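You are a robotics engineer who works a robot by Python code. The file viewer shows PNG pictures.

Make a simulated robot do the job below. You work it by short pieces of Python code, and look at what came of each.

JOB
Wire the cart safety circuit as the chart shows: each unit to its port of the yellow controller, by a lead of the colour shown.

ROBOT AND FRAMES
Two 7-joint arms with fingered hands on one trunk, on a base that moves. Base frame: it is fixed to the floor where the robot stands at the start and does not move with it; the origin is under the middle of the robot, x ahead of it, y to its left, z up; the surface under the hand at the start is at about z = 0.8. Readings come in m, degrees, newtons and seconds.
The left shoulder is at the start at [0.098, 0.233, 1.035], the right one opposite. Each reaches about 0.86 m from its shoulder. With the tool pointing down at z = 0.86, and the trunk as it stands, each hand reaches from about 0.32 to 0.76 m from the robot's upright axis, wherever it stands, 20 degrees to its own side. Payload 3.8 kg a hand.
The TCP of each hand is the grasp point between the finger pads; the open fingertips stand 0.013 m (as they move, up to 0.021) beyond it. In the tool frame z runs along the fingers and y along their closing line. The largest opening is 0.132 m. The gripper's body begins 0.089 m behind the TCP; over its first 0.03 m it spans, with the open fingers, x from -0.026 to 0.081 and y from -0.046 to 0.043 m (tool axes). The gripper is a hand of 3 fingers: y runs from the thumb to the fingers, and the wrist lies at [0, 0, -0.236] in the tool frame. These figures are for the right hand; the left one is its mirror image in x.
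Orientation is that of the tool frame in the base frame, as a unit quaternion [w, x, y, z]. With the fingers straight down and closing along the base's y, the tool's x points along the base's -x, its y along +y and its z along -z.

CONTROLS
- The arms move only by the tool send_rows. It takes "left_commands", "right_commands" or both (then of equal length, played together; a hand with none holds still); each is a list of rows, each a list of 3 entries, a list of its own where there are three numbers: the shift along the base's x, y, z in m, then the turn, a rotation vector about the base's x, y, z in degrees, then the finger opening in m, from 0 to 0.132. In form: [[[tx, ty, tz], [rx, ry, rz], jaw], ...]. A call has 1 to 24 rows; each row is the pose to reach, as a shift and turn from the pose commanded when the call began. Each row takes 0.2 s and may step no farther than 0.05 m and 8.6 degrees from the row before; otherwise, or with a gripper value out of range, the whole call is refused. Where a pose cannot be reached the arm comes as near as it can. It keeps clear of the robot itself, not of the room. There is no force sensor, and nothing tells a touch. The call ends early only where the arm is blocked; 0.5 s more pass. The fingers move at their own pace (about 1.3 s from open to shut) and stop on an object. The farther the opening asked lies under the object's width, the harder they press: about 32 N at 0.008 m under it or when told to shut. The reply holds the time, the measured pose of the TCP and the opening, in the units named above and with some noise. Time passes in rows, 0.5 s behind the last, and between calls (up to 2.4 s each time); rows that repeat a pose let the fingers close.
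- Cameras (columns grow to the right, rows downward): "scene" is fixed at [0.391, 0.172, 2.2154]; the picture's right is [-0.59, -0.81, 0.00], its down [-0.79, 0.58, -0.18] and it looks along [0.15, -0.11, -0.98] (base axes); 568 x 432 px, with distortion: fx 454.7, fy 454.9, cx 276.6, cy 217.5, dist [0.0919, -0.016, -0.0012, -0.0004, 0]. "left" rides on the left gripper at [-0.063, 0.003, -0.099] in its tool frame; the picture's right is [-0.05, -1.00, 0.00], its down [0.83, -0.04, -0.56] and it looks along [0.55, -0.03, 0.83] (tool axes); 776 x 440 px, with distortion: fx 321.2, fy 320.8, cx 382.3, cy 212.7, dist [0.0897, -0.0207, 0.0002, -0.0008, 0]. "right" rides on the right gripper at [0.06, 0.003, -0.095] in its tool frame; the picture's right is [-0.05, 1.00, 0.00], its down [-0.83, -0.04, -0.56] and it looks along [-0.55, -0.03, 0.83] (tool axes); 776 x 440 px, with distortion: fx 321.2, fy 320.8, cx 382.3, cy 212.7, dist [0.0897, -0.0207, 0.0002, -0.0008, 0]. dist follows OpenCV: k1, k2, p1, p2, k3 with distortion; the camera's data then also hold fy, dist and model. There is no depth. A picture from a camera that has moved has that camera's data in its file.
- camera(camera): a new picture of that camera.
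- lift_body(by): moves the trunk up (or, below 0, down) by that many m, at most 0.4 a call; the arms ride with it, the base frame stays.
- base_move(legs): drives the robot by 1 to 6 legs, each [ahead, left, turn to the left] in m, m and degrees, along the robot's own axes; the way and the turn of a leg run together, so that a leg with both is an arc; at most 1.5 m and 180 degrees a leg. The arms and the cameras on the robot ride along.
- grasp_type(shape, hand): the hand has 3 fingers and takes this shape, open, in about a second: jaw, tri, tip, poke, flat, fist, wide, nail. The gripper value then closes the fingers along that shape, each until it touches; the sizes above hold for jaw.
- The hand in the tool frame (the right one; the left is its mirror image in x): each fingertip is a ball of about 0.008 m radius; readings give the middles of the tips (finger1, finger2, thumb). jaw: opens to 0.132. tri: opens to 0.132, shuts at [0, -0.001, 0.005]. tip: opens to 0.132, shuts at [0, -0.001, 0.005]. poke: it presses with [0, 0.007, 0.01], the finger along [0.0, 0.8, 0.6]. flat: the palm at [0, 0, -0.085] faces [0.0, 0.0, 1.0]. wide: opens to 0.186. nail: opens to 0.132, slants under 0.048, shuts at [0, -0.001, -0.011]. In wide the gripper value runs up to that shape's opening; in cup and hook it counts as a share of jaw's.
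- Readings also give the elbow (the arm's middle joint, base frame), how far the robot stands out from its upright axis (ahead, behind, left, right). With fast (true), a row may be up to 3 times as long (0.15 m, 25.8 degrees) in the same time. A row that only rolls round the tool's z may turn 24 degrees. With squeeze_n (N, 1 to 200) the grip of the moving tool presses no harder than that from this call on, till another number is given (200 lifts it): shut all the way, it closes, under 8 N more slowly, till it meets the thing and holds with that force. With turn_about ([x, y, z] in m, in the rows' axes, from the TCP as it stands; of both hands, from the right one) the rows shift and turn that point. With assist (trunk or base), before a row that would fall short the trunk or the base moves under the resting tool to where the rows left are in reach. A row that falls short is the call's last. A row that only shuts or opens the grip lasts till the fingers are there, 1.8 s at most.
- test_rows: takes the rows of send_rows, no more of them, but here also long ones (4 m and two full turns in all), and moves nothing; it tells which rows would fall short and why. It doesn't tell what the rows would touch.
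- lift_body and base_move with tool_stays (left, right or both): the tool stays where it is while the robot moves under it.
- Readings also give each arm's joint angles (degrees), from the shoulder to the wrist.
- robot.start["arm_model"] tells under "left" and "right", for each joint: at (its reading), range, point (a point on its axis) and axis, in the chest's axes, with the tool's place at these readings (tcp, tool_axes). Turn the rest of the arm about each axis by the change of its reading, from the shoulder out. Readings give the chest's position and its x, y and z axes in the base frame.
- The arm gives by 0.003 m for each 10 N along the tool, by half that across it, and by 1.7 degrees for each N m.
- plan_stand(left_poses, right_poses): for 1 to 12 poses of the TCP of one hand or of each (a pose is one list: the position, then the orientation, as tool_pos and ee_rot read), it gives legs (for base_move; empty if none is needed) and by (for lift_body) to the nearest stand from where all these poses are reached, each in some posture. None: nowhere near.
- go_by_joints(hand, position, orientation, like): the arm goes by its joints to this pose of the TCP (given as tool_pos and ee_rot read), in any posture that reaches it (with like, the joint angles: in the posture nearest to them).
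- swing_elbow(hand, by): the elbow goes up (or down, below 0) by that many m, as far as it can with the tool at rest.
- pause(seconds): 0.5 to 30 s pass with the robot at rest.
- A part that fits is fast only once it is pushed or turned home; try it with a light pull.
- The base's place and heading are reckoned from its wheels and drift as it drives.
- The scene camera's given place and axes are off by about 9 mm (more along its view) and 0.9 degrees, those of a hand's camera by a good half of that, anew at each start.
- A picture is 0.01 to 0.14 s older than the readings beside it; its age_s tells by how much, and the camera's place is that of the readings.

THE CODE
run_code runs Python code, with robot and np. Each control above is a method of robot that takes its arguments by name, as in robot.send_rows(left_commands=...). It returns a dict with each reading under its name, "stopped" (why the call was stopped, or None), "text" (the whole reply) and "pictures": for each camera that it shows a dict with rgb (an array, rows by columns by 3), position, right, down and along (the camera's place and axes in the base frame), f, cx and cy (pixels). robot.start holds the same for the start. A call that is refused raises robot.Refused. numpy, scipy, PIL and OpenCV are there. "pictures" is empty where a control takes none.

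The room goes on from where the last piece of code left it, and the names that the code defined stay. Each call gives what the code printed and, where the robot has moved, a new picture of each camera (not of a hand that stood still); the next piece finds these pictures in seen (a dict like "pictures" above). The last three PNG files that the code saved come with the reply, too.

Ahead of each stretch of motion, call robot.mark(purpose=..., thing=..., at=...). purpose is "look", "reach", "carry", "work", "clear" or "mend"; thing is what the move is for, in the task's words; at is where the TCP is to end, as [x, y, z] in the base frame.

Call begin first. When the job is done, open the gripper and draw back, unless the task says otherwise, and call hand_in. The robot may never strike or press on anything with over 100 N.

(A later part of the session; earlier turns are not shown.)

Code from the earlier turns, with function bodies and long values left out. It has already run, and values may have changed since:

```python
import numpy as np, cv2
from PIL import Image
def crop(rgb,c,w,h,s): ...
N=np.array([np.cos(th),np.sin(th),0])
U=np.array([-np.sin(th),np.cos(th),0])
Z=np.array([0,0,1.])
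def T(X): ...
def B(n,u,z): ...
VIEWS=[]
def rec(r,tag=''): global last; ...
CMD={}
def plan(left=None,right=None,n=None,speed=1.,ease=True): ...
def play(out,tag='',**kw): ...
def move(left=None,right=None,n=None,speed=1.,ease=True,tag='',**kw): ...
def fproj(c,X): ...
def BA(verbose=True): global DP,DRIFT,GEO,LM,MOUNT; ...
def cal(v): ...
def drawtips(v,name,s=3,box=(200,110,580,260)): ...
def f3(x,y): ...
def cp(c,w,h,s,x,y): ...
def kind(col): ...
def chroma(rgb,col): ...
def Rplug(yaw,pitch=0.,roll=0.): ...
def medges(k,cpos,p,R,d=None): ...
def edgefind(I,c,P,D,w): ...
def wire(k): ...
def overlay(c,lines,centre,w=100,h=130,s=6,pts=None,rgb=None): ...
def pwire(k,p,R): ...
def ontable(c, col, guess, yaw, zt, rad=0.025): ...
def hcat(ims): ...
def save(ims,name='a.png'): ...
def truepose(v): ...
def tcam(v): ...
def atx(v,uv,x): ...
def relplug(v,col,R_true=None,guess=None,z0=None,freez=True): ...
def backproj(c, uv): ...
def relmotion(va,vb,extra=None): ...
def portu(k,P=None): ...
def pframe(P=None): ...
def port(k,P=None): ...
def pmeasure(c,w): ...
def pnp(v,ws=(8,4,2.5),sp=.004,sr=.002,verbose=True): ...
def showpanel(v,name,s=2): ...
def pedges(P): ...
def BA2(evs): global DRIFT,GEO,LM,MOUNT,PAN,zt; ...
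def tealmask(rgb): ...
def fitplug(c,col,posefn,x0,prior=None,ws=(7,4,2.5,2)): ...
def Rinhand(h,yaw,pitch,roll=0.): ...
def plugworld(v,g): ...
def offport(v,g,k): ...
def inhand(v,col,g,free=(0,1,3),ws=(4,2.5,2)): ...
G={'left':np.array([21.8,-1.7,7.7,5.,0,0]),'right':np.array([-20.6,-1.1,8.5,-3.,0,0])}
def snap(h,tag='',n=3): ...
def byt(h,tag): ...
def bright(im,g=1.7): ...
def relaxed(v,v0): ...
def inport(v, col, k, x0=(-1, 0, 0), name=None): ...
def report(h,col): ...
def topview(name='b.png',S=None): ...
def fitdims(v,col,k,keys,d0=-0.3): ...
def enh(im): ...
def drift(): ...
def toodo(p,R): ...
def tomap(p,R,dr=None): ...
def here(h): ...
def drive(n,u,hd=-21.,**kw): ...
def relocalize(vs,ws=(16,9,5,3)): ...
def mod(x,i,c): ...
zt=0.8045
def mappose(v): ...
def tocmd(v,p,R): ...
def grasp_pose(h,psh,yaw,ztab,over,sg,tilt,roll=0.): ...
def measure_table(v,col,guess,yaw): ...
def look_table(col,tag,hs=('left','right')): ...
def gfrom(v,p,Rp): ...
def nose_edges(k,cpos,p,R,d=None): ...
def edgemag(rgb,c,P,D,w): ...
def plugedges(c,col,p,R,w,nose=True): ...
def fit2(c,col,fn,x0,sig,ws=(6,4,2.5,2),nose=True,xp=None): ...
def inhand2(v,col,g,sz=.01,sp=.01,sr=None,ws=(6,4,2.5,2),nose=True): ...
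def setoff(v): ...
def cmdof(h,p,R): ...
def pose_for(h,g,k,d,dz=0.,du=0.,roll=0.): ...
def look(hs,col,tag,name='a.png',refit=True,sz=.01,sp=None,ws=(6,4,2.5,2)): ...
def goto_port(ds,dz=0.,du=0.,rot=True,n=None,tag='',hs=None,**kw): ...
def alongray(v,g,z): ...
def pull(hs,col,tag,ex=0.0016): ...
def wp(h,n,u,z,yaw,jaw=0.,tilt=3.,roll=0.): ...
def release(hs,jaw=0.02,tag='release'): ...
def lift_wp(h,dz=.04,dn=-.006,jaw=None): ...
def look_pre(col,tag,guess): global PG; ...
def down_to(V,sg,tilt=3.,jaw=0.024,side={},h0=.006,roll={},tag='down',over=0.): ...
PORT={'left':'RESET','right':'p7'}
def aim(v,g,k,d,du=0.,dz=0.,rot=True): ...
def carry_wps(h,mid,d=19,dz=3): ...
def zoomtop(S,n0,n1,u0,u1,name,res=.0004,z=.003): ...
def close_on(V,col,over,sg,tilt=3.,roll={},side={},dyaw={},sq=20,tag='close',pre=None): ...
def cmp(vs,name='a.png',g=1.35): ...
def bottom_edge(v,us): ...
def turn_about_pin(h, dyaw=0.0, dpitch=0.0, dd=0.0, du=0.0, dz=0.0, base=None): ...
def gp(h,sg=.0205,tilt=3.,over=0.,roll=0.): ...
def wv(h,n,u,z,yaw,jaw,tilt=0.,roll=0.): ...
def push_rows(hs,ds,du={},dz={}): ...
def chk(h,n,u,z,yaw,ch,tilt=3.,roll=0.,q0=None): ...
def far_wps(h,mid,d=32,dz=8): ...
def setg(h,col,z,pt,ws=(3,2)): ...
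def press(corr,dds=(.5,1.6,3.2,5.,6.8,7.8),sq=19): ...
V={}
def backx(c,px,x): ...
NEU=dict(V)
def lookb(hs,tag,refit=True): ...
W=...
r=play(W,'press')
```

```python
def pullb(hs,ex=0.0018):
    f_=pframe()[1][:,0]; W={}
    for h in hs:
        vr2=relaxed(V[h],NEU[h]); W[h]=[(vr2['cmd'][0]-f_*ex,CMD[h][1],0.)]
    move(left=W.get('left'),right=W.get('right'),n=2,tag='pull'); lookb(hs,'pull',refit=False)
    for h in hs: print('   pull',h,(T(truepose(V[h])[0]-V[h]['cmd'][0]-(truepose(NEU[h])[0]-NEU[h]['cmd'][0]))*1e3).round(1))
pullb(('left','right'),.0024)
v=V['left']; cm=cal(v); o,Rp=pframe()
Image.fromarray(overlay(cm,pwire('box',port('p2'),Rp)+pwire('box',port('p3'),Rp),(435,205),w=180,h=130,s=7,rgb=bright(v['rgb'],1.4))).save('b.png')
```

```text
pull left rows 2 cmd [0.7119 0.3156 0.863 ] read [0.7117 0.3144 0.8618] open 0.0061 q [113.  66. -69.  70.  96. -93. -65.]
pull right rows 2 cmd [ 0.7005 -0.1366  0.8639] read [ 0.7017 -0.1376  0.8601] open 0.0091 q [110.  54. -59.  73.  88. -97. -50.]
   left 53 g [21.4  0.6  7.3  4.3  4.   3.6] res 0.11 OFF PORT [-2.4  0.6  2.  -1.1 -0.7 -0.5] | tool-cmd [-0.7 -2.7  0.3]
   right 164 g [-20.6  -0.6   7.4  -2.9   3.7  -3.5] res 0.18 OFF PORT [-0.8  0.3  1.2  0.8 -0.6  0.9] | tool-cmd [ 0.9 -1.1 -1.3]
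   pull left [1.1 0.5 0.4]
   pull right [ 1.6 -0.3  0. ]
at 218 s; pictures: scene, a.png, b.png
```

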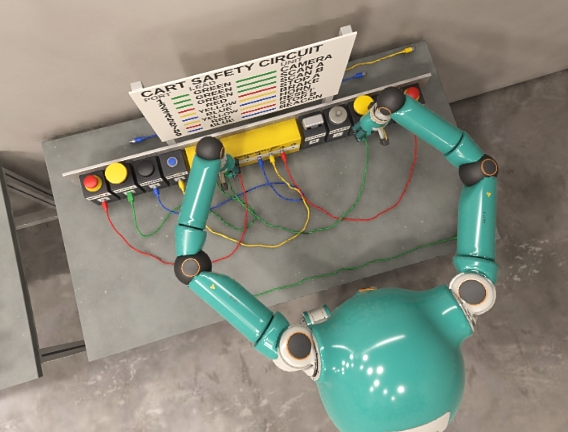

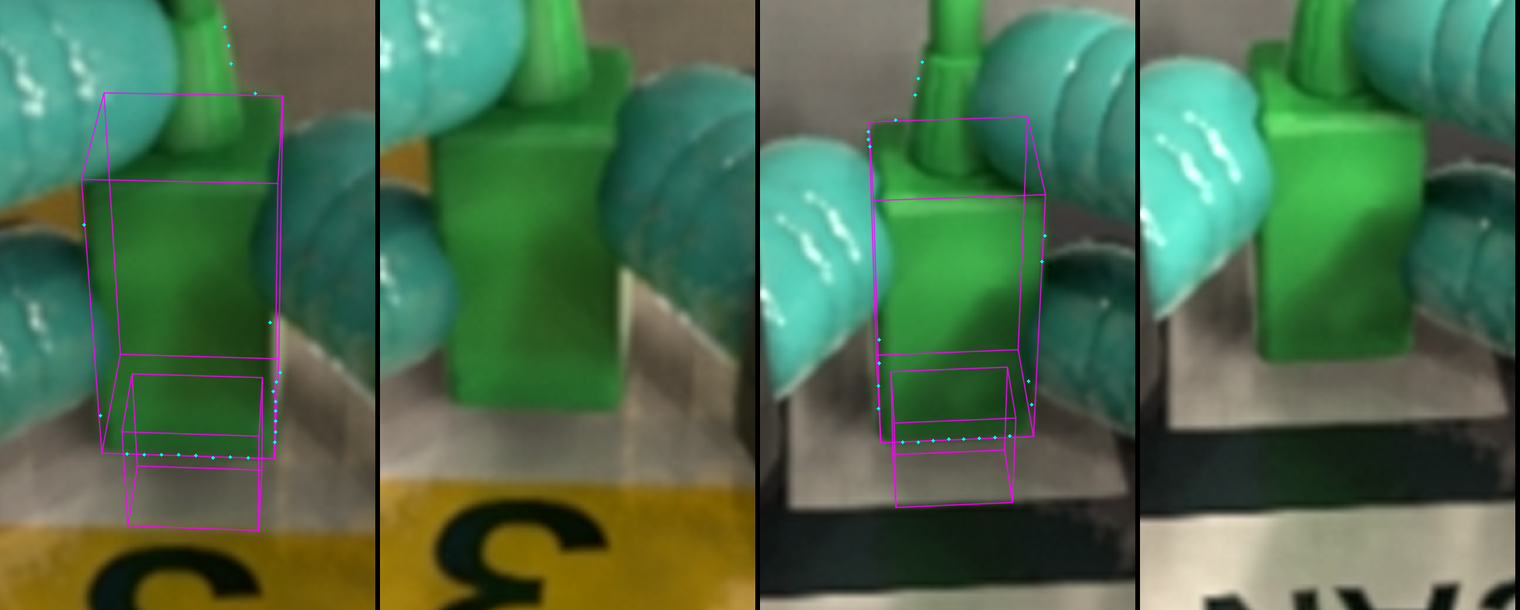

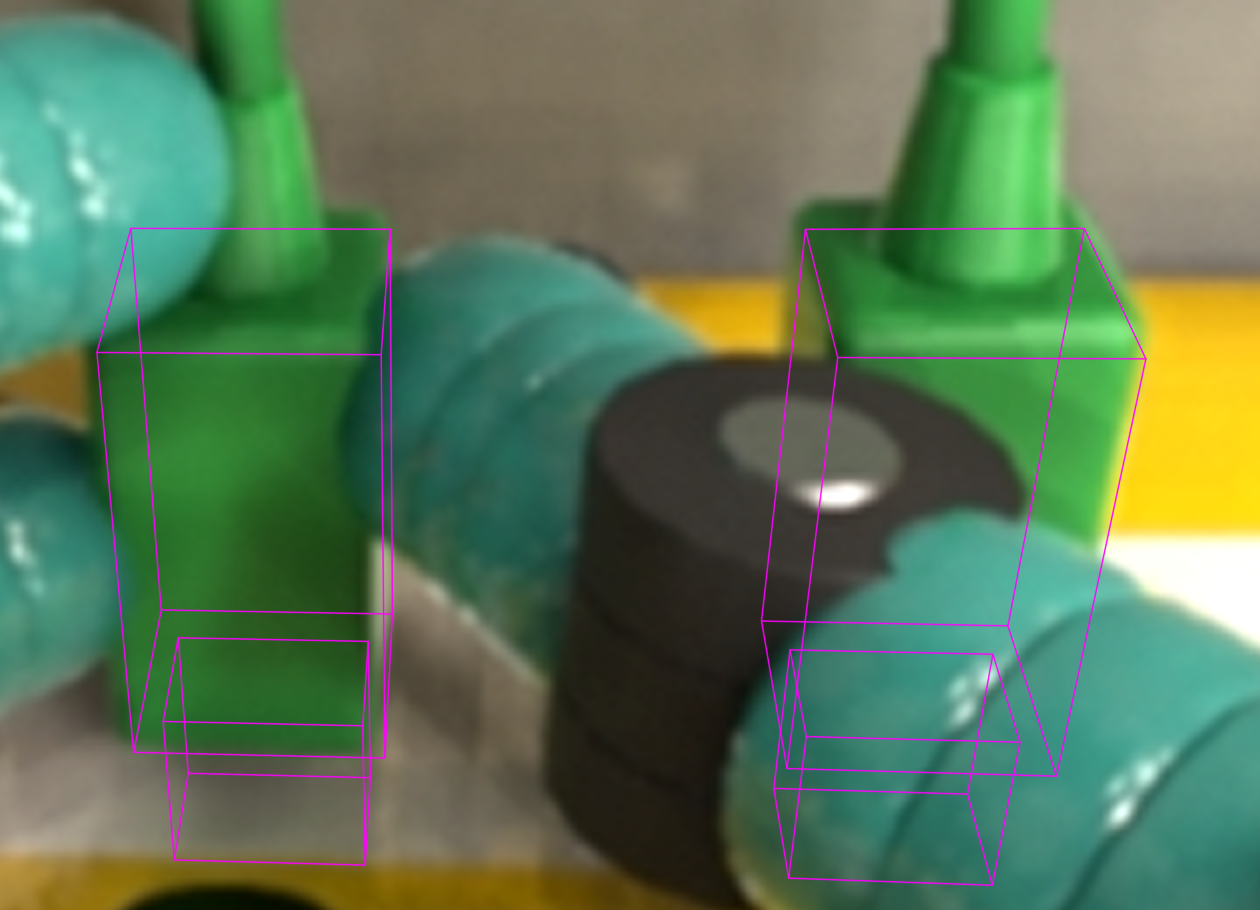

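```python
x,y,a=last['robot x, y, heading']; b0=T(tomap(np.array([x,y,0]),np.eye(3))[0]); st=np.array([-0.012,0.052]); dn,du=b0[:2]-st; print(b0,dn,du)
robot.mark(purpose='clear',thing='green lead plugs in port 3 and SCAN B',at=[float(x) for x in lift_wp('right')[0]])
release(('left','right'),{'left':0.016,'right':0.02})
WL=[lift_wp('left',.04,-.004,0.016),wp('left',0.56,0.35,0.925,42,0.024),wp('left',0.324+dn,0.412+du,0.868,90,0.024)]
WR=[lift_wp('right',.04,-.006,0.021),wp('right',0.56,-0.23,0.925,-42,0.024),wp('right',0.311+dn,-0.308+du,0.868,-89,0.024)]
robot.mark(purpose='reach',thing='third green lead, both plugs',at=[float(x) for x in B(0.311,-0.323,0.817)])
r=move(left=WL,right=WR,speed=.9,tag='pre')
drive(*st)
print(here('left'),here('right'))
```

```text
[0.0668 0.0389 0.    ] 0.07878602004588503 -0.013097213695681648
release left rows 2 cmd [0.713  0.3161 0.8633] read [0.7104 0.3144 0.8635] open 0.0183 q [113.  66. -69.  70.  97. -93. -65.]
release right rows 2 cmd [ 0.7021 -0.137   0.864 ] read [ 0.7014 -0.1378  0.8608] open 0.0211 q [110.  54. -59.  72.  88. -97. -50.]
pre left rows 16 cmd [0.4091 0.4042 0.868 ] read [0.409  0.4026 0.8649] open 0.0246 q [110. 120. -72. 139. 106. -86.  46.]
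pre right rows 16 cmd [ 0.3904 -0.3182  0.8693] read [ 0.3897 -0.3177  0.8665] open 0.0243 q [ 97. 121. -59. 140. 109. -83.  44.]
base [-0.0089  0.057 ] -21.3
[0.3281 0.4111 0.8665] [ 0.3097 -0.3085  0.8674]
at 225 s; pictures: scene, right, left
```

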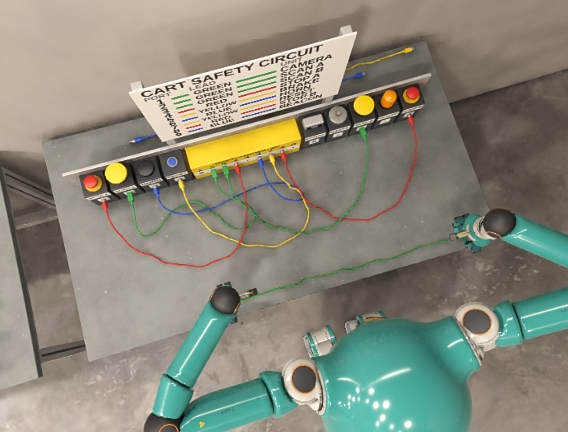

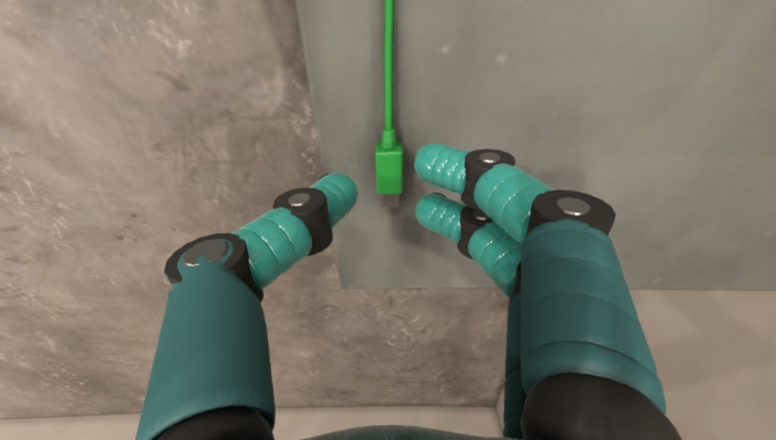

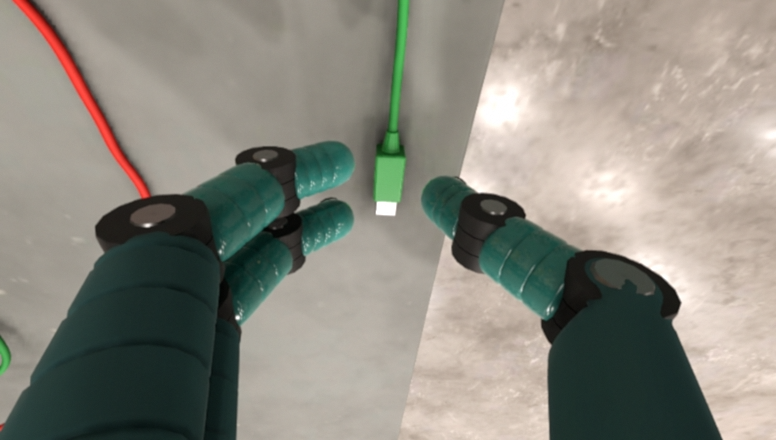

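```python
V=look_pre('green','pre',{'left':(B(0.325,0.432,zt+.007),88),'right':(B(0.311,-0.327,zt+.007),-89)})
r=down_to(V,0.0203,3.,0.024,h0=.007)
V=look_table('green','tab')
```

```text
left on table [325.7 443.4 811.3] 88.7 free [325.7 442.8 812.3  88.8] tool [328.4 410.3 865.6]
  right on table [ 309.9 -339.8  811.3] -91.2 free [ 310.  -339.1  812.5  -91.2] tool [ 309.4 -307.9  868.2]
down left rows 3 cmd [0.3303 0.4262 0.826 ] read [0.3323 0.4266 0.8247] open 0.0246 q [104. 121. -77. 140. 100. -78.  44.]
down right rows 3 cmd [ 0.3111 -0.3172  0.8244] read [ 0.3104 -0.3179  0.8227] open 0.0243 q [ 91. 121. -64. 141. 101. -75.  45.]
  left on table [326.8 444.7 811.3] 88.8 free [326.8 444.4 811.7  88.8] tool [328.1 424.7 825.2]
  right on table [ 310.2 -340.3  811.3] -91.2 free [ 310.2 -339.5  812.4  -91.1] tool [ 310.5 -320.1  824.7]
at 227 s; pictures: scene, right, left, a.png
```

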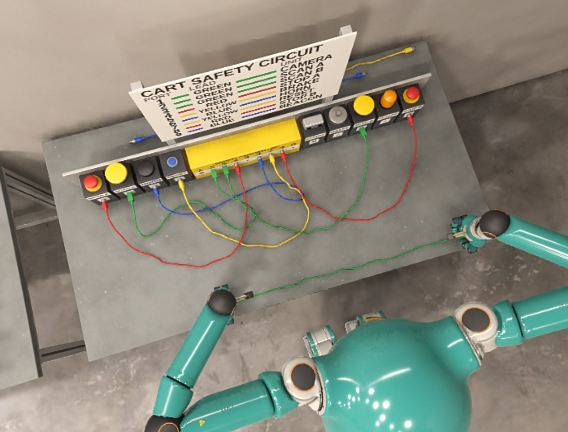

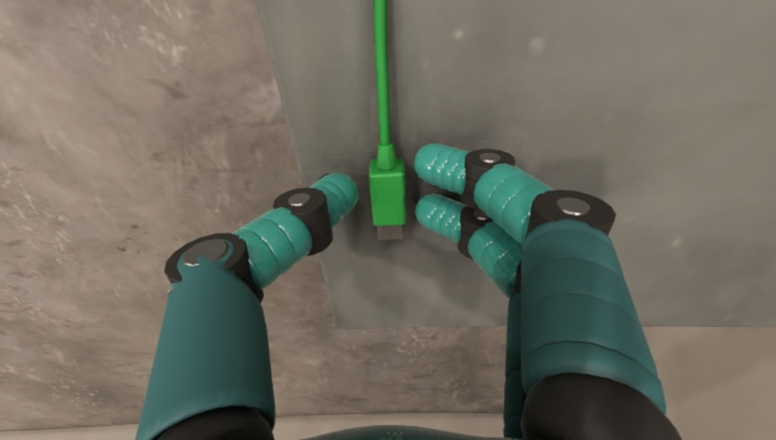

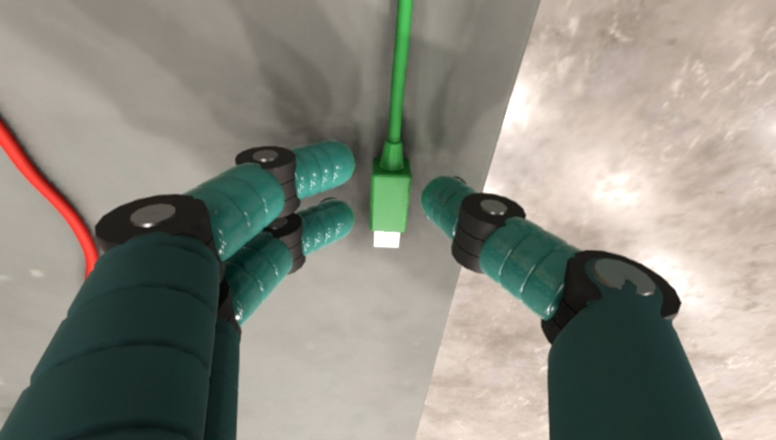

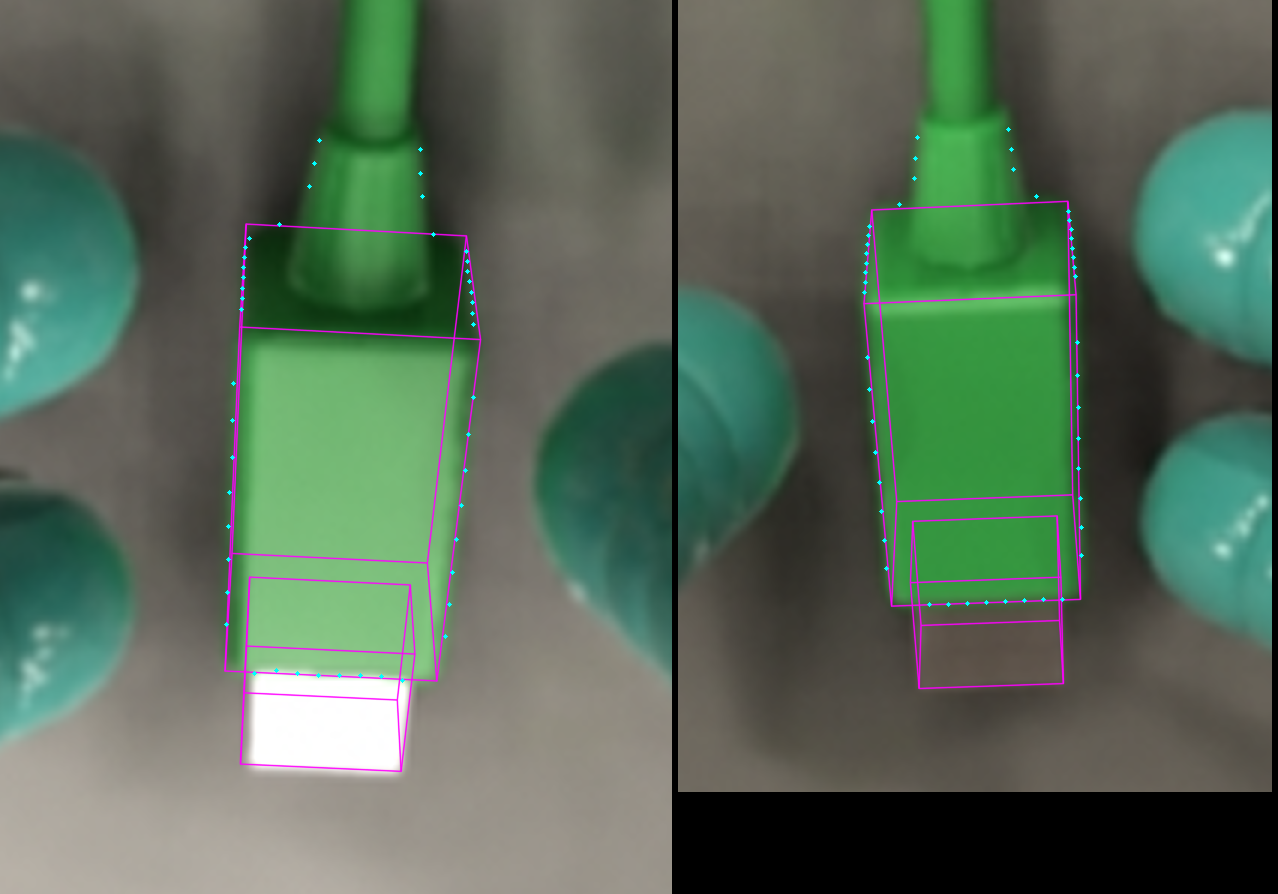

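```python
V2=close_on(V,'green',{'left':.002,'right':.0025},0.0203,3.,sq=10); VC=V2
```

```text
close left rows 4 cmd [0.329  0.4256 0.817 ] read [0.3297 0.427  0.8169] open 0.0089 q [103. 121. -78. 140.  98. -76.  44.]
close right rows 4 cmd [ 0.3117 -0.3168  0.8153] read [ 0.3122 -0.3191  0.8141] open 0.0099 q [ 90. 120. -65. 141.  99. -74.  47.]
  left [[-0.0122, 0.0112, 0.0044], [0.0116, 0.0128, 0.005], [-0.0002, -0.0139, 0.0045]] expected [20.4  1.1  6.2 -0.   3.   0.1] fit [20.  -2.2  6.2  5.   3.   1.7] free z [20.2  6.4] 0.7 tool z 816.4 read z 0.8169 tool-cmd [ 0.9  0.9 -0.5] before [ 2.6  1.  -0.8]
  right [[0.0122, 0.0116, 0.0051], [-0.0124, 0.0141, 0.0061], [-0.0004, -0.0129, 0.0039]] expected [-21.2  -1.3   5.3   0.2   2.9  -0.2] fit [-19.8  -0.9   5.3  -4.    2.9  -1.2] free z [-19.9   5.3] 0.7 tool z 815.4 read z 0.8141 tool-cmd [0.2 0.6 0.1] before [-0.7 -0.3  0.3]
at 229 s; pictures: scene, right, left, a.png
```

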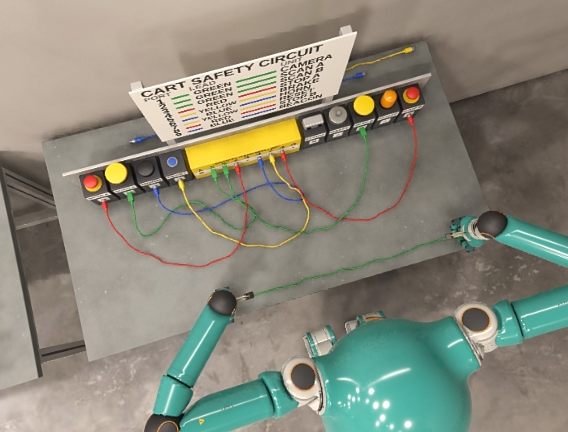

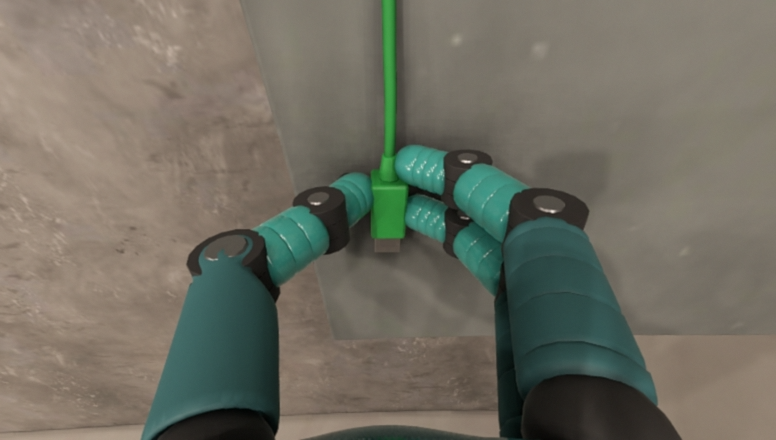

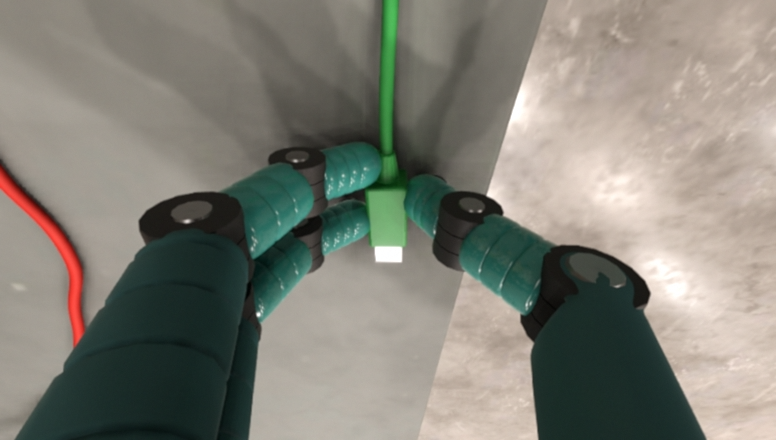

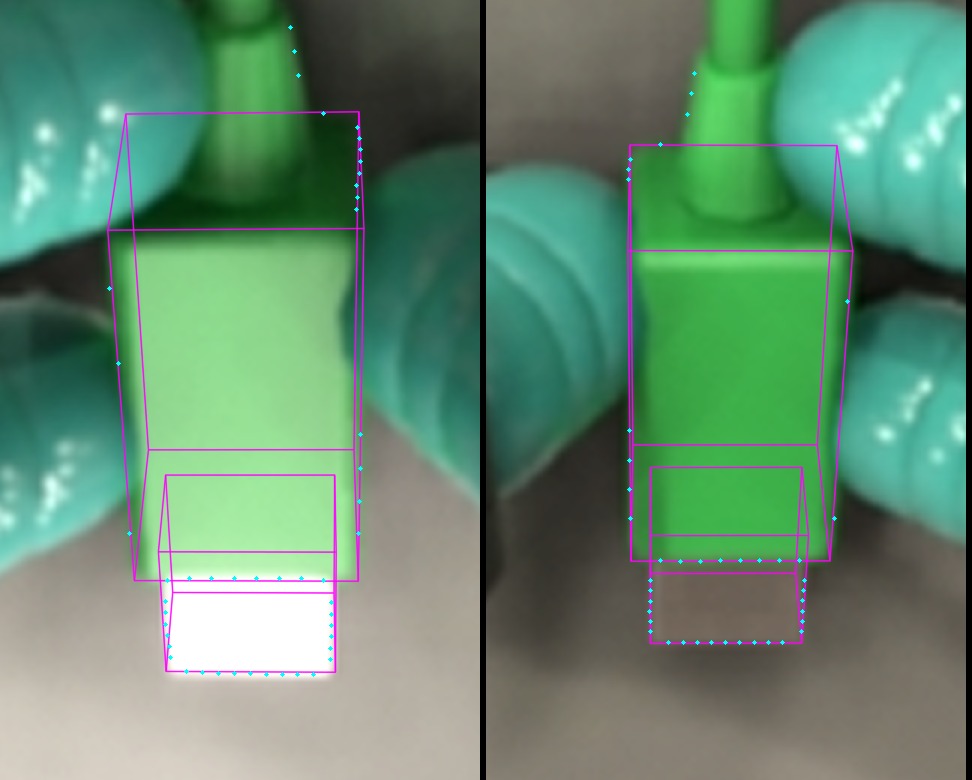

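```python
PORT.update(left='p1',right='CAMERA')
G['left']=alongray(V2['left'],G['left'],7.4); G['right']=alongray(V2['right'],G['right'],7.2); G['left'][[4,5]]=[4.,3.]; G['right'][[4,5]]=[3.9,-3.5]
robot.mark(purpose='carry',thing='green lead to port 1 and CAMERA',at=[float(x) for x in port('CAMERA')-N*.03])
A={}
for h,s in (('left',-1),('right',1)):
    p,R,_=CMD[h]
    A[h]=[[p+Z*dz+U*s*du+N*dn,R,0.] for dz,du,dn in ((.002,0,0),(.008,0,0),(.03,.003,.004),(.062,.006,.012),(.097,.009,.022),(.122,.011,.032),(.133,.012,.037))]
r=play(A,'lift'); print(r['left_fingertips'],r['right_fingertips'])
assert r['left_opening']>.005 and r['right_opening']>.005
drive(0.095,0.19)
print(here('left'),here('right'))
WL=far_wps('left',[(0.53,0.515,0.955,68),(0.595,0.44,0.935,32)],d=32,dz=10)
WR=far_wps('right',[(0.52,-0.125,0.955,-68),(0.59,-0.045,0.935,-32)],d=30,dz=8)
A=plan(WL,WR,speed=.8); print([round(float(np.linalg.norm(a[0]-b[0])),3) for a,b in zip(A['left'],A['right'])])
r=play(A,'carry'); print(r['left_fingertips'],r['right_fingertips'])
vs=[snap(h,'reloc') for h in ('left','right')]
relocalize(vs)
V={}
look(('left','right'),'green','carry',sp=.01)
```

```text
lift left rows 7 cmd [0.366  0.4136 0.95  ] read [0.3671 0.4132 0.9497] open 0.0082 q [ 114.  113.  -59.  127.  115. -101.   45.]
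lift right rows 7 cmd [ 0.3487 -0.3048  0.9483] read [ 0.3492 -0.3054  0.9477] open 0.0086 q [ 101.  112.  -46.  127.  116. -100.   47.]
[[-0.0121, 0.01, 0.0056], [0.0119, 0.0128, 0.0058], [0.0, -0.0126, 0.0038]] [[0.011, 0.0112, 0.0053], [-0.0119, 0.0138, 0.0061], [-0.0004, -0.0129, 0.0039]]
base [0.0927 0.1848] -21.5
[0.4675 0.5407 0.9501] [ 0.4533 -0.1768  0.9493]
[0.709, 0.69, 0.67, 0.649, 0.626, 0.6, 0.573, 0.545, 0.518, 0.494, 0.471, 0.449, 0.427, 0.406, 0.388, 0.373, 0.364, 0.365]
carry left rows 18 cmd [0.6836 0.3838 0.8714] read [0.6841 0.3816 0.8704] open 0.0077 q [109.  66. -61.  90.  94. -96. -46.]
carry right rows 18 cmd [0.6756 0.0185 0.8691] read [0.6744 0.0187 0.8672] open 0.0085 q [110.  60. -61.  89.  92. -96. -38.]
[[-0.0121, 0.01, 0.0056], [0.0119, 0.0128, 0.0058], [0.0, -0.0126, 0.0038]] [[0.011, 0.0112, 0.0053], [-0.0119, 0.0138, 0.0061], [-0.0004, -0.0129, 0.0039]]
drift [ 1.1 -0.4  1.2  0.2 -0.2  0.9 -0.2  0.2  1. ] [96, 129] med 0.11
   left 96 g [21.2 -2.   7.4  4.6  4.   4.1] res 0.10 OFF PORT [-30.1  -1.3   9.2  -0.4  -0.1   0.9] | free z,pitch [6.3 9.6] [0.7 0.9] | tool-cmd [ 0.6 -1.7 -0.8]
   right 128 g [-20.8  -0.6   7.2  -4.8   3.9  -1.5] res 0.21 OFF PORT [-31.    2.2   8.8  -1.3   0.3   1.7] | free z,pitch [8.5 3.7] [0.9 2. ] | tool-cmd [-2.   1.5  0.6]
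at 238 s; pictures: scene, right, left, a.png
```

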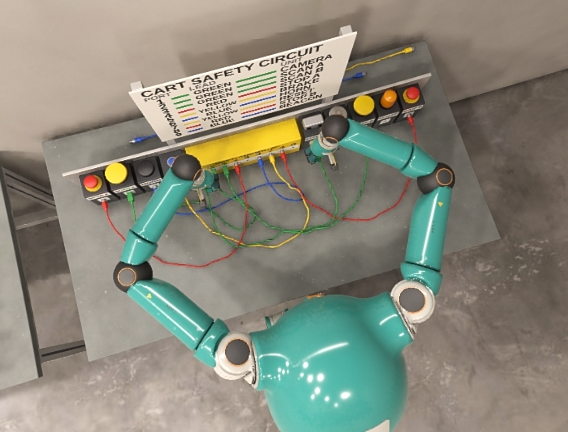

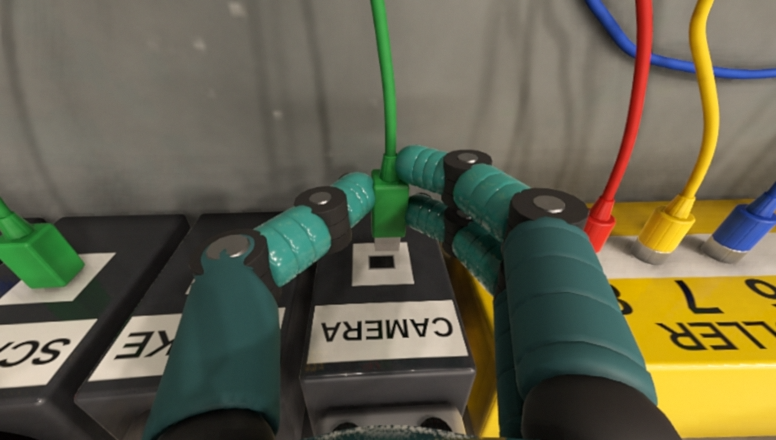

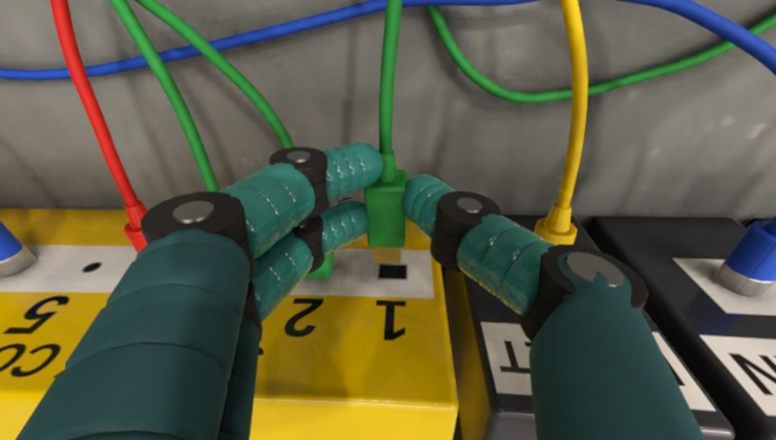

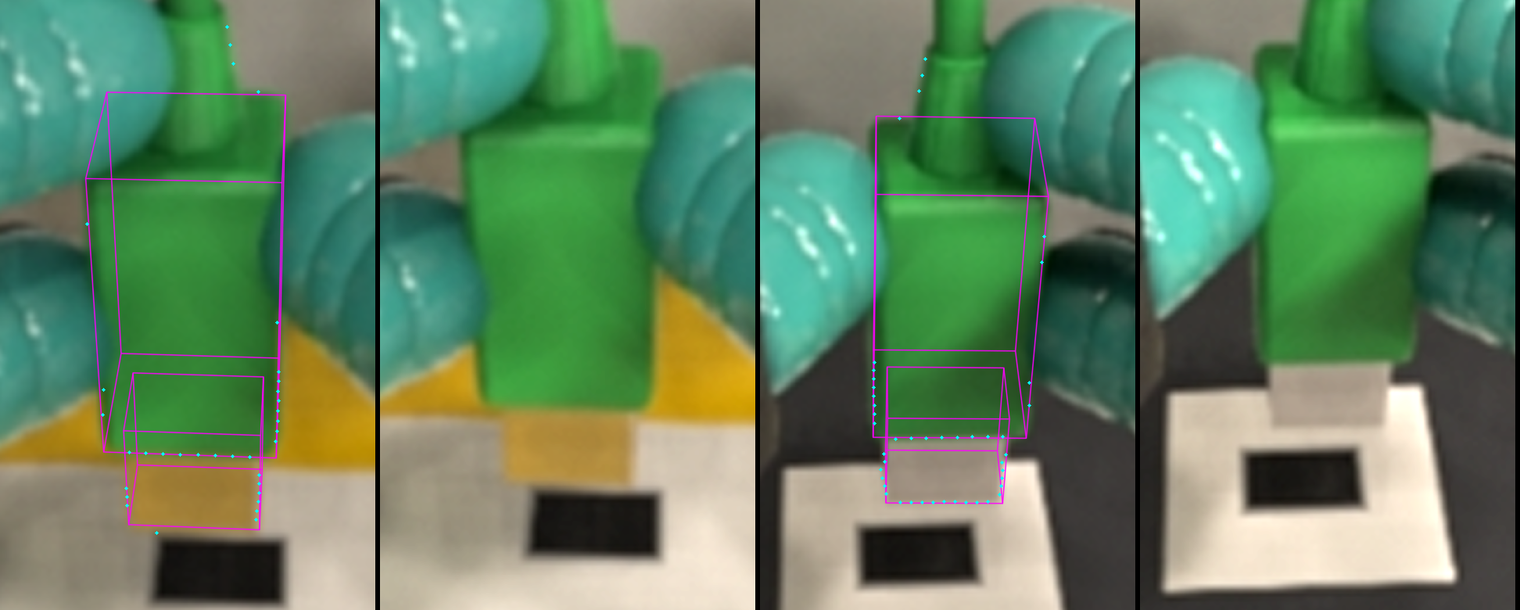

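```python
G['right'][5]=-2.2
robot.mark(purpose='work',thing='green lead plugs into port 1 and CAMERA',at=[float(x) for x in aim(V['right'],G['right'],'CAMERA',0)[0]])
W={h:[(*aim(V[h],G[h],PORT[h],d,dz=dz),0.) for d,dz in ((19,2.),(12.3,0.))] for h in V}
r=move(left=W['left'],right=W['right'],n=3,tag='mouth'); print(r['left_fingertips'],r['right_fingertips'])
look(('left','right'),'green','mouth',sp=.01)
```

```text
mouth left rows 3 cmd [0.7015 0.3846 0.8622] read [0.7012 0.3845 0.8605] open 0.0077 q [108.  64. -61.  85.  93. -94. -49.]
mouth right rows 3 cmd [0.6943 0.0154 0.8604] read [0.6932 0.0164 0.8589] open 0.0085 q [111.  57. -62.  83.  90. -96. -44.]
[[-0.0121, 0.01, 0.0056], [0.0119, 0.0128, 0.0058], [0.0, -0.0126, 0.0038]] [[0.011, 0.0112, 0.0053], [-0.0119, 0.0138, 0.0061], [-0.0004, -0.0129, 0.0039]]
   left 75 g [21.4 -1.9  7.4  4.2  4.   4.5] res 0.15 OFF PORT [-12.8   1.1   0.3  -0.7   0.2   0.3] | free z,pitch [6.6 5.2] [0.6 0.8] | tool-cmd [-0.  -0.4 -0.6]
   right 117 g [-20.9  -0.6   7.2  -4.7   3.9  -1.6] res 0.21 OFF PORT [-12.5  -0.5  -0.    0.4  -0.2   0.7] | free z,pitch [8.1 3.9] [1. 1.] | tool-cmd [-2.2  0.9  0.7]
at 239 s; pictures: scene, right, left, a.png
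```

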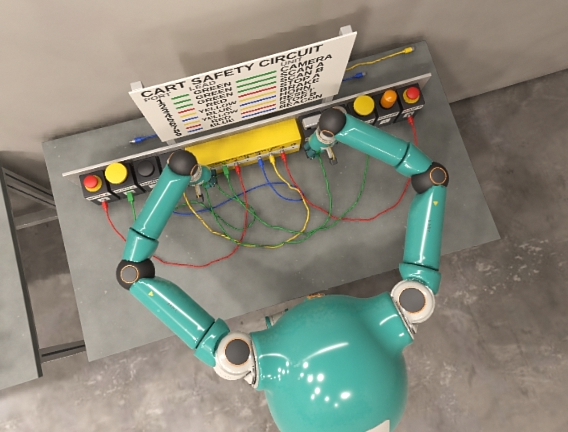

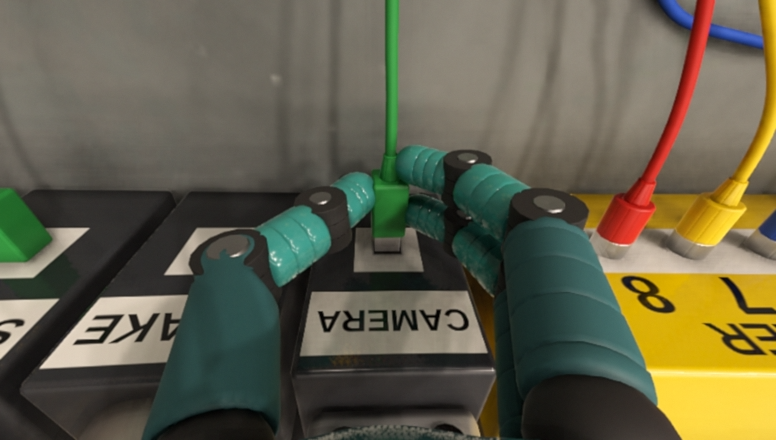

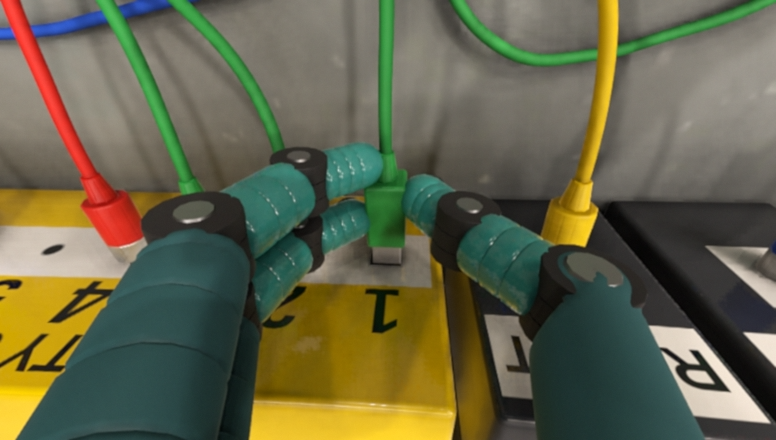

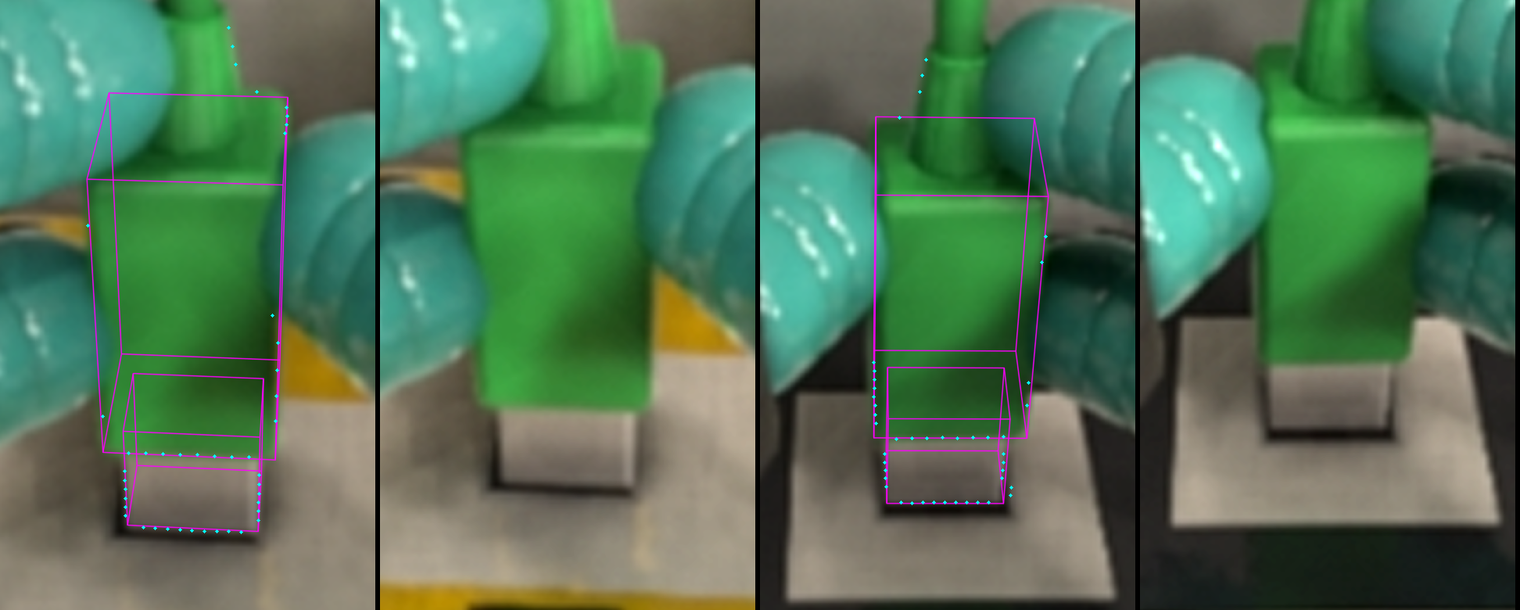

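```python
NEU=dict(V)
r=play(push_rows(('left','right'),(11.5,9.5,7,4.5,3.),du={'left':.5,'right':-.4},dz={'left':.4,'right':.5}),'in',squeeze_n=13); print(r['left_fingertips'],r['right_fingertips'])
lookb(('left','right'),'in')
```

```text
in left rows 5 cmd [0.7113 0.3837 0.8623] read [0.7079 0.3827 0.8619] open 0.0078 q [109.  63. -61.  82.  93. -95. -50.]
in right rows 5 cmd [0.7038 0.0152 0.861 ] read [0.6991 0.0157 0.8594] open 0.0087 q [111.  56. -62.  81.  90. -97. -45.]
[[-0.0121, 0.01, 0.0056], [0.0119, 0.0128, 0.0058], [0.0, -0.0126, 0.0038]] [[0.0126, 0.0115, 0.004], [-0.0119, 0.0138, 0.0061], [0.0, -0.0122, 0.0029]]
   left 70 g [20.8 -1.3  7.4  3.6  4.   3.8] res 0.10 OFF PORT [-7.3  0.8  1.1 -1.5  0.1 -0.4] | tool-cmd [-3.7  0.5  0.1]
   right 123 g [-20.8  -0.1   7.2  -3.8   3.9  -1.9] res 0.23 OFF PORT [-6.3  0.1  0.6  1.5 -0.4  0.5] | tool-cmd [-5.3  0.9  0.8]
at 240 s; pictures: scene, right, left, a.png
```

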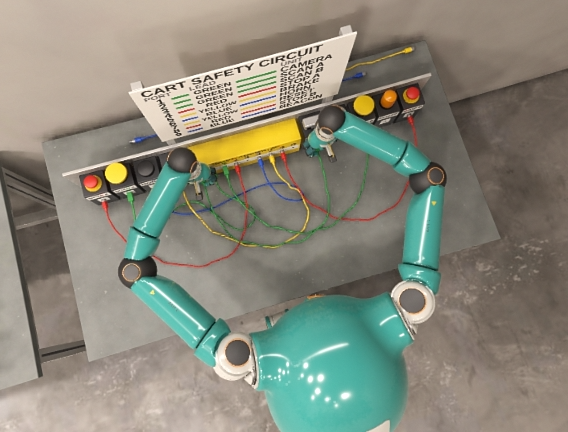

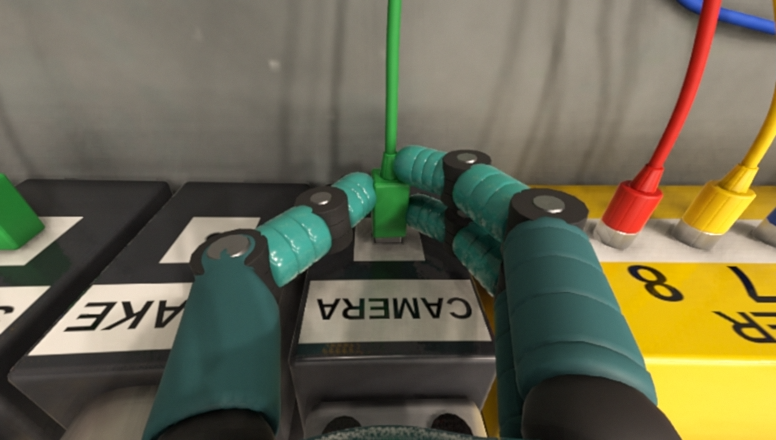

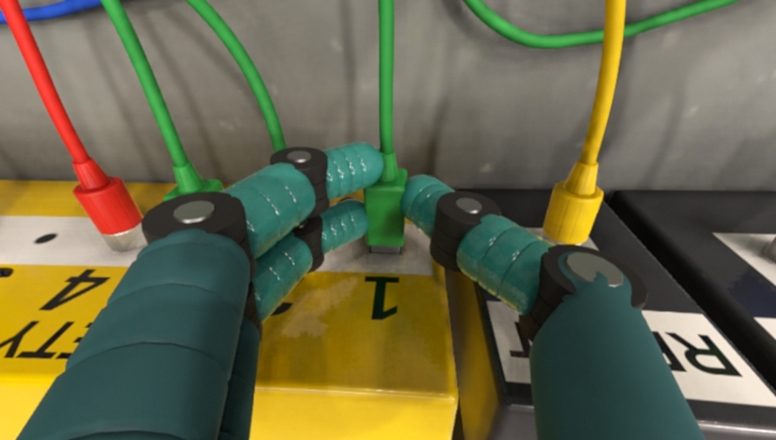

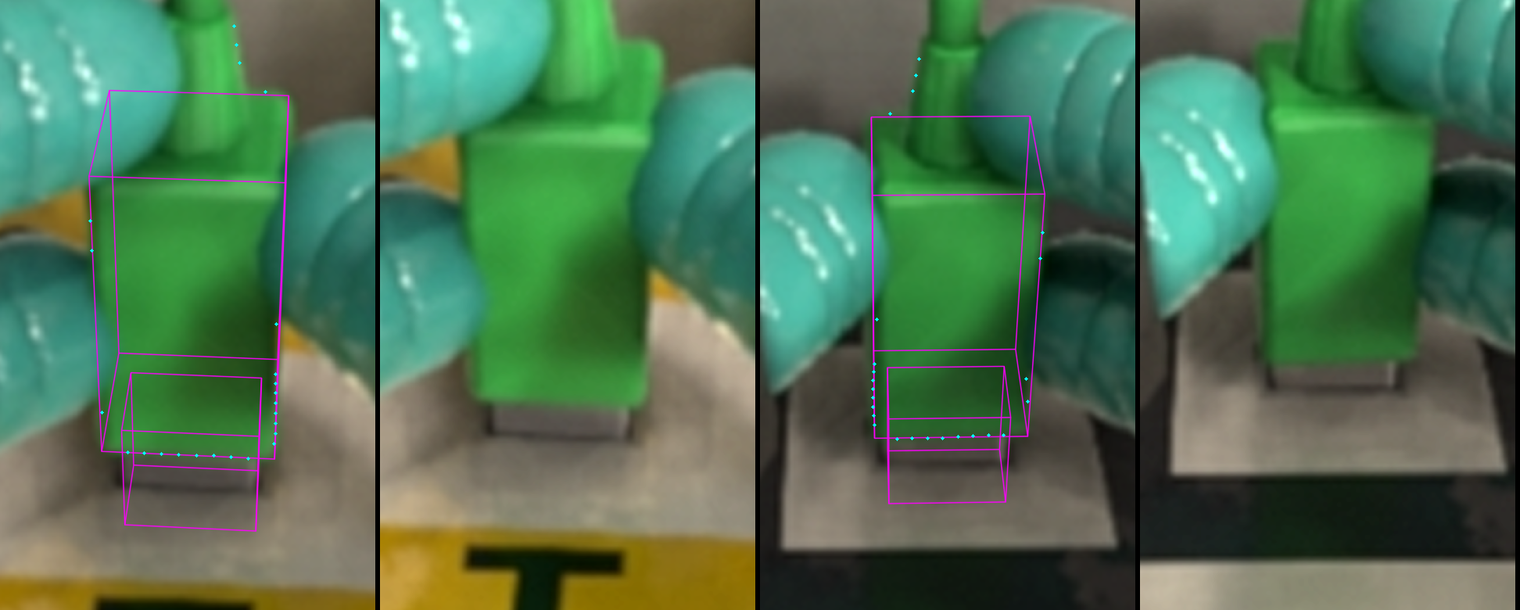

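```python
press({'left':(1.,-.5,0.,.4),'right':(-1.,-.4,0.,.3)},dds=(1.2,3,5,7,8.6,9.4),sq=17)
lookb(('left','right'),'press')
```

```text
press left rows 6 cmd [0.7207 0.3831 0.8629] read [0.7142 0.383  0.8627] open 0.0079 q [109.  62. -62.  80.  93. -96. -51.]
press right rows 6 cmd [0.7132 0.0155 0.8615] read [0.7053 0.0155 0.8603] open 0.0082 q [112.  54. -63.  77.  90. -97. -46.]
{'left': [[-0.0121, 0.01, 0.0056], [0.0119, 0.0128, 0.0058], [0.0, -0.0126, 0.0038]], 'right': [[0.0126, 0.0115, 0.004], [-0.0119, 0.0138, 0.0061], [0.0, -0.0122, 0.0029]]}
   left 63 g [20.4 -1.3  7.4  3.1  4.   4.4] res 0.15 OFF PORT [-2.6  0.6  1.1 -1.  -0.7  0.1] | tool-cmd [-7.9  0.6 -0.2]
   right 115 g [-20.    0.    7.2  -3.4   3.9  -1.8] res 0.12 OFF PORT [-1.3  0.5  1.2  1.  -1.2  0.5] | tool-cmd [-8.8  1.2  1.3]
at 242 s; pictures: scene, right, left, a.png
```

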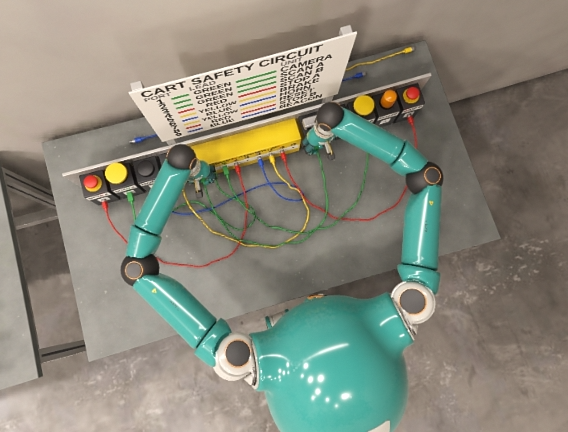

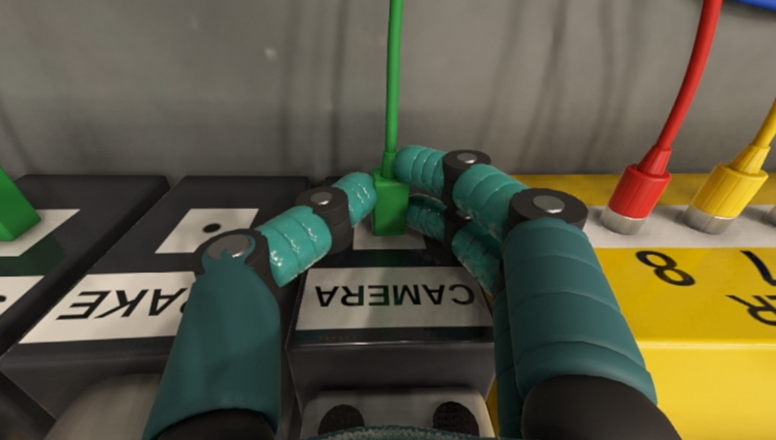

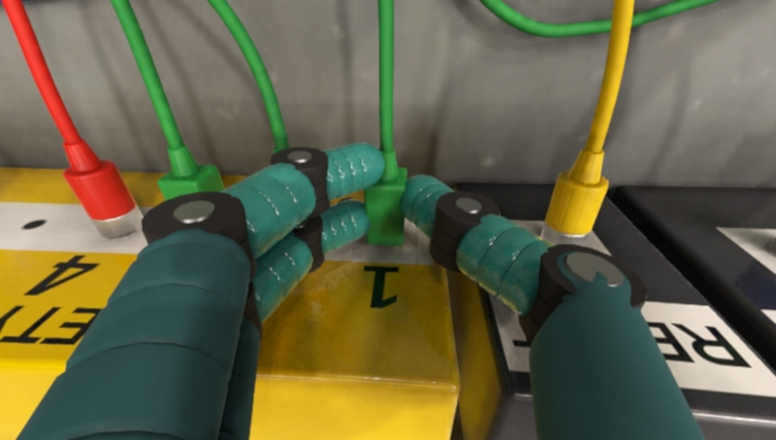

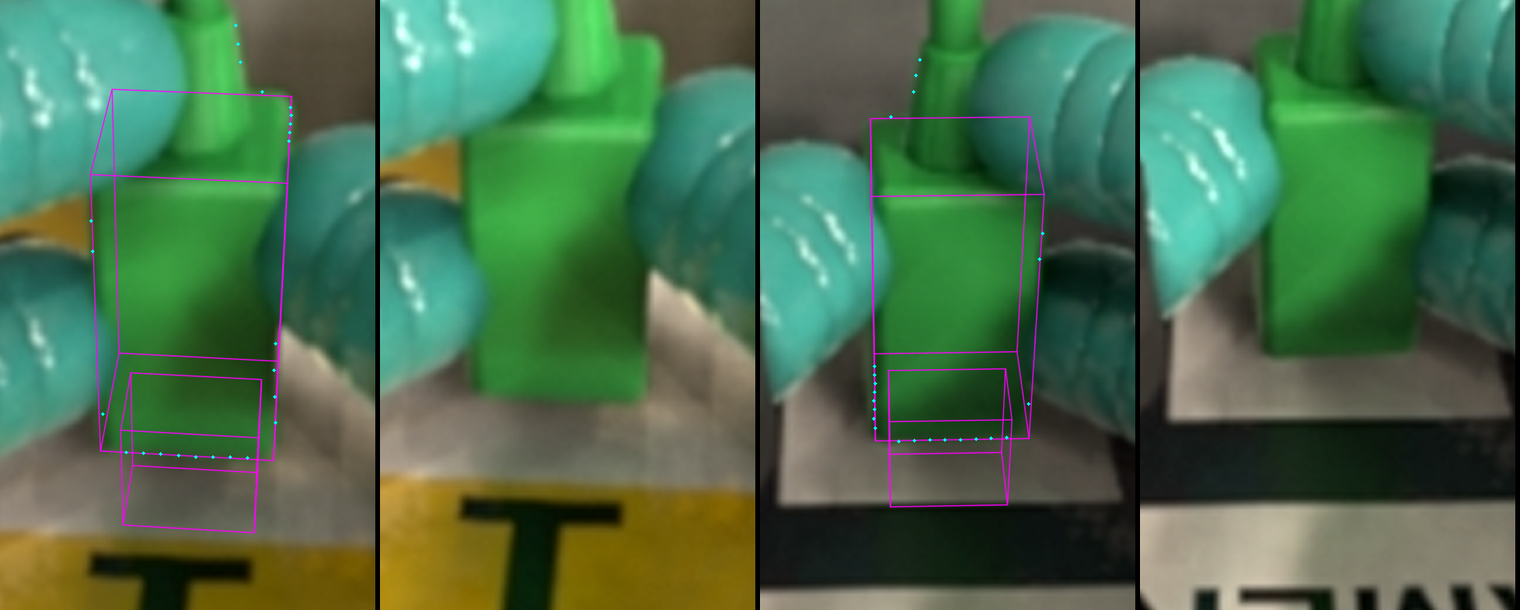

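```python
vprev=V['left']
W={'left':[turn_about_pin('left',.8,.6,.6,du=-.4,dz=.2),turn_about_pin('left',1.,.8,2.,du=-.5,dz=.3)]}
r=play(W,'press',squeeze_n=20); print(r['left_fingertips'])
lookb(('left',),'press')
p3v=[v for v in VIEWS if v['hand']=='left' and v['tag']=='press'][1]
Image.fromarray(hcat([bright(crop(x['rgb'],(387,235),80,110,7),1.4) for x in (p3v,vprev,V['left'])])).save('b.png')
```

```text
press left rows 2 cmd [0.7225 0.3821 0.8629] read [0.7156 0.3824 0.863 ] open 0.0077 q [109.  62. -62.  80.  92. -95. -50.]
[[-0.0121, 0.01, 0.0056], [0.0119, 0.0128, 0.0058], [0.0, -0.0126, 0.0038]]
   left 67 g [20.1 -1.2  7.4  3.   4.   4.7] res 0.13 OFF PORT [-0.9  0.6  1.1 -0.1 -0.2  0.7] | tool-cmd [-7.9  1.1 -0.4]
at 242 s; pictures: scene, a.png, b.png
```

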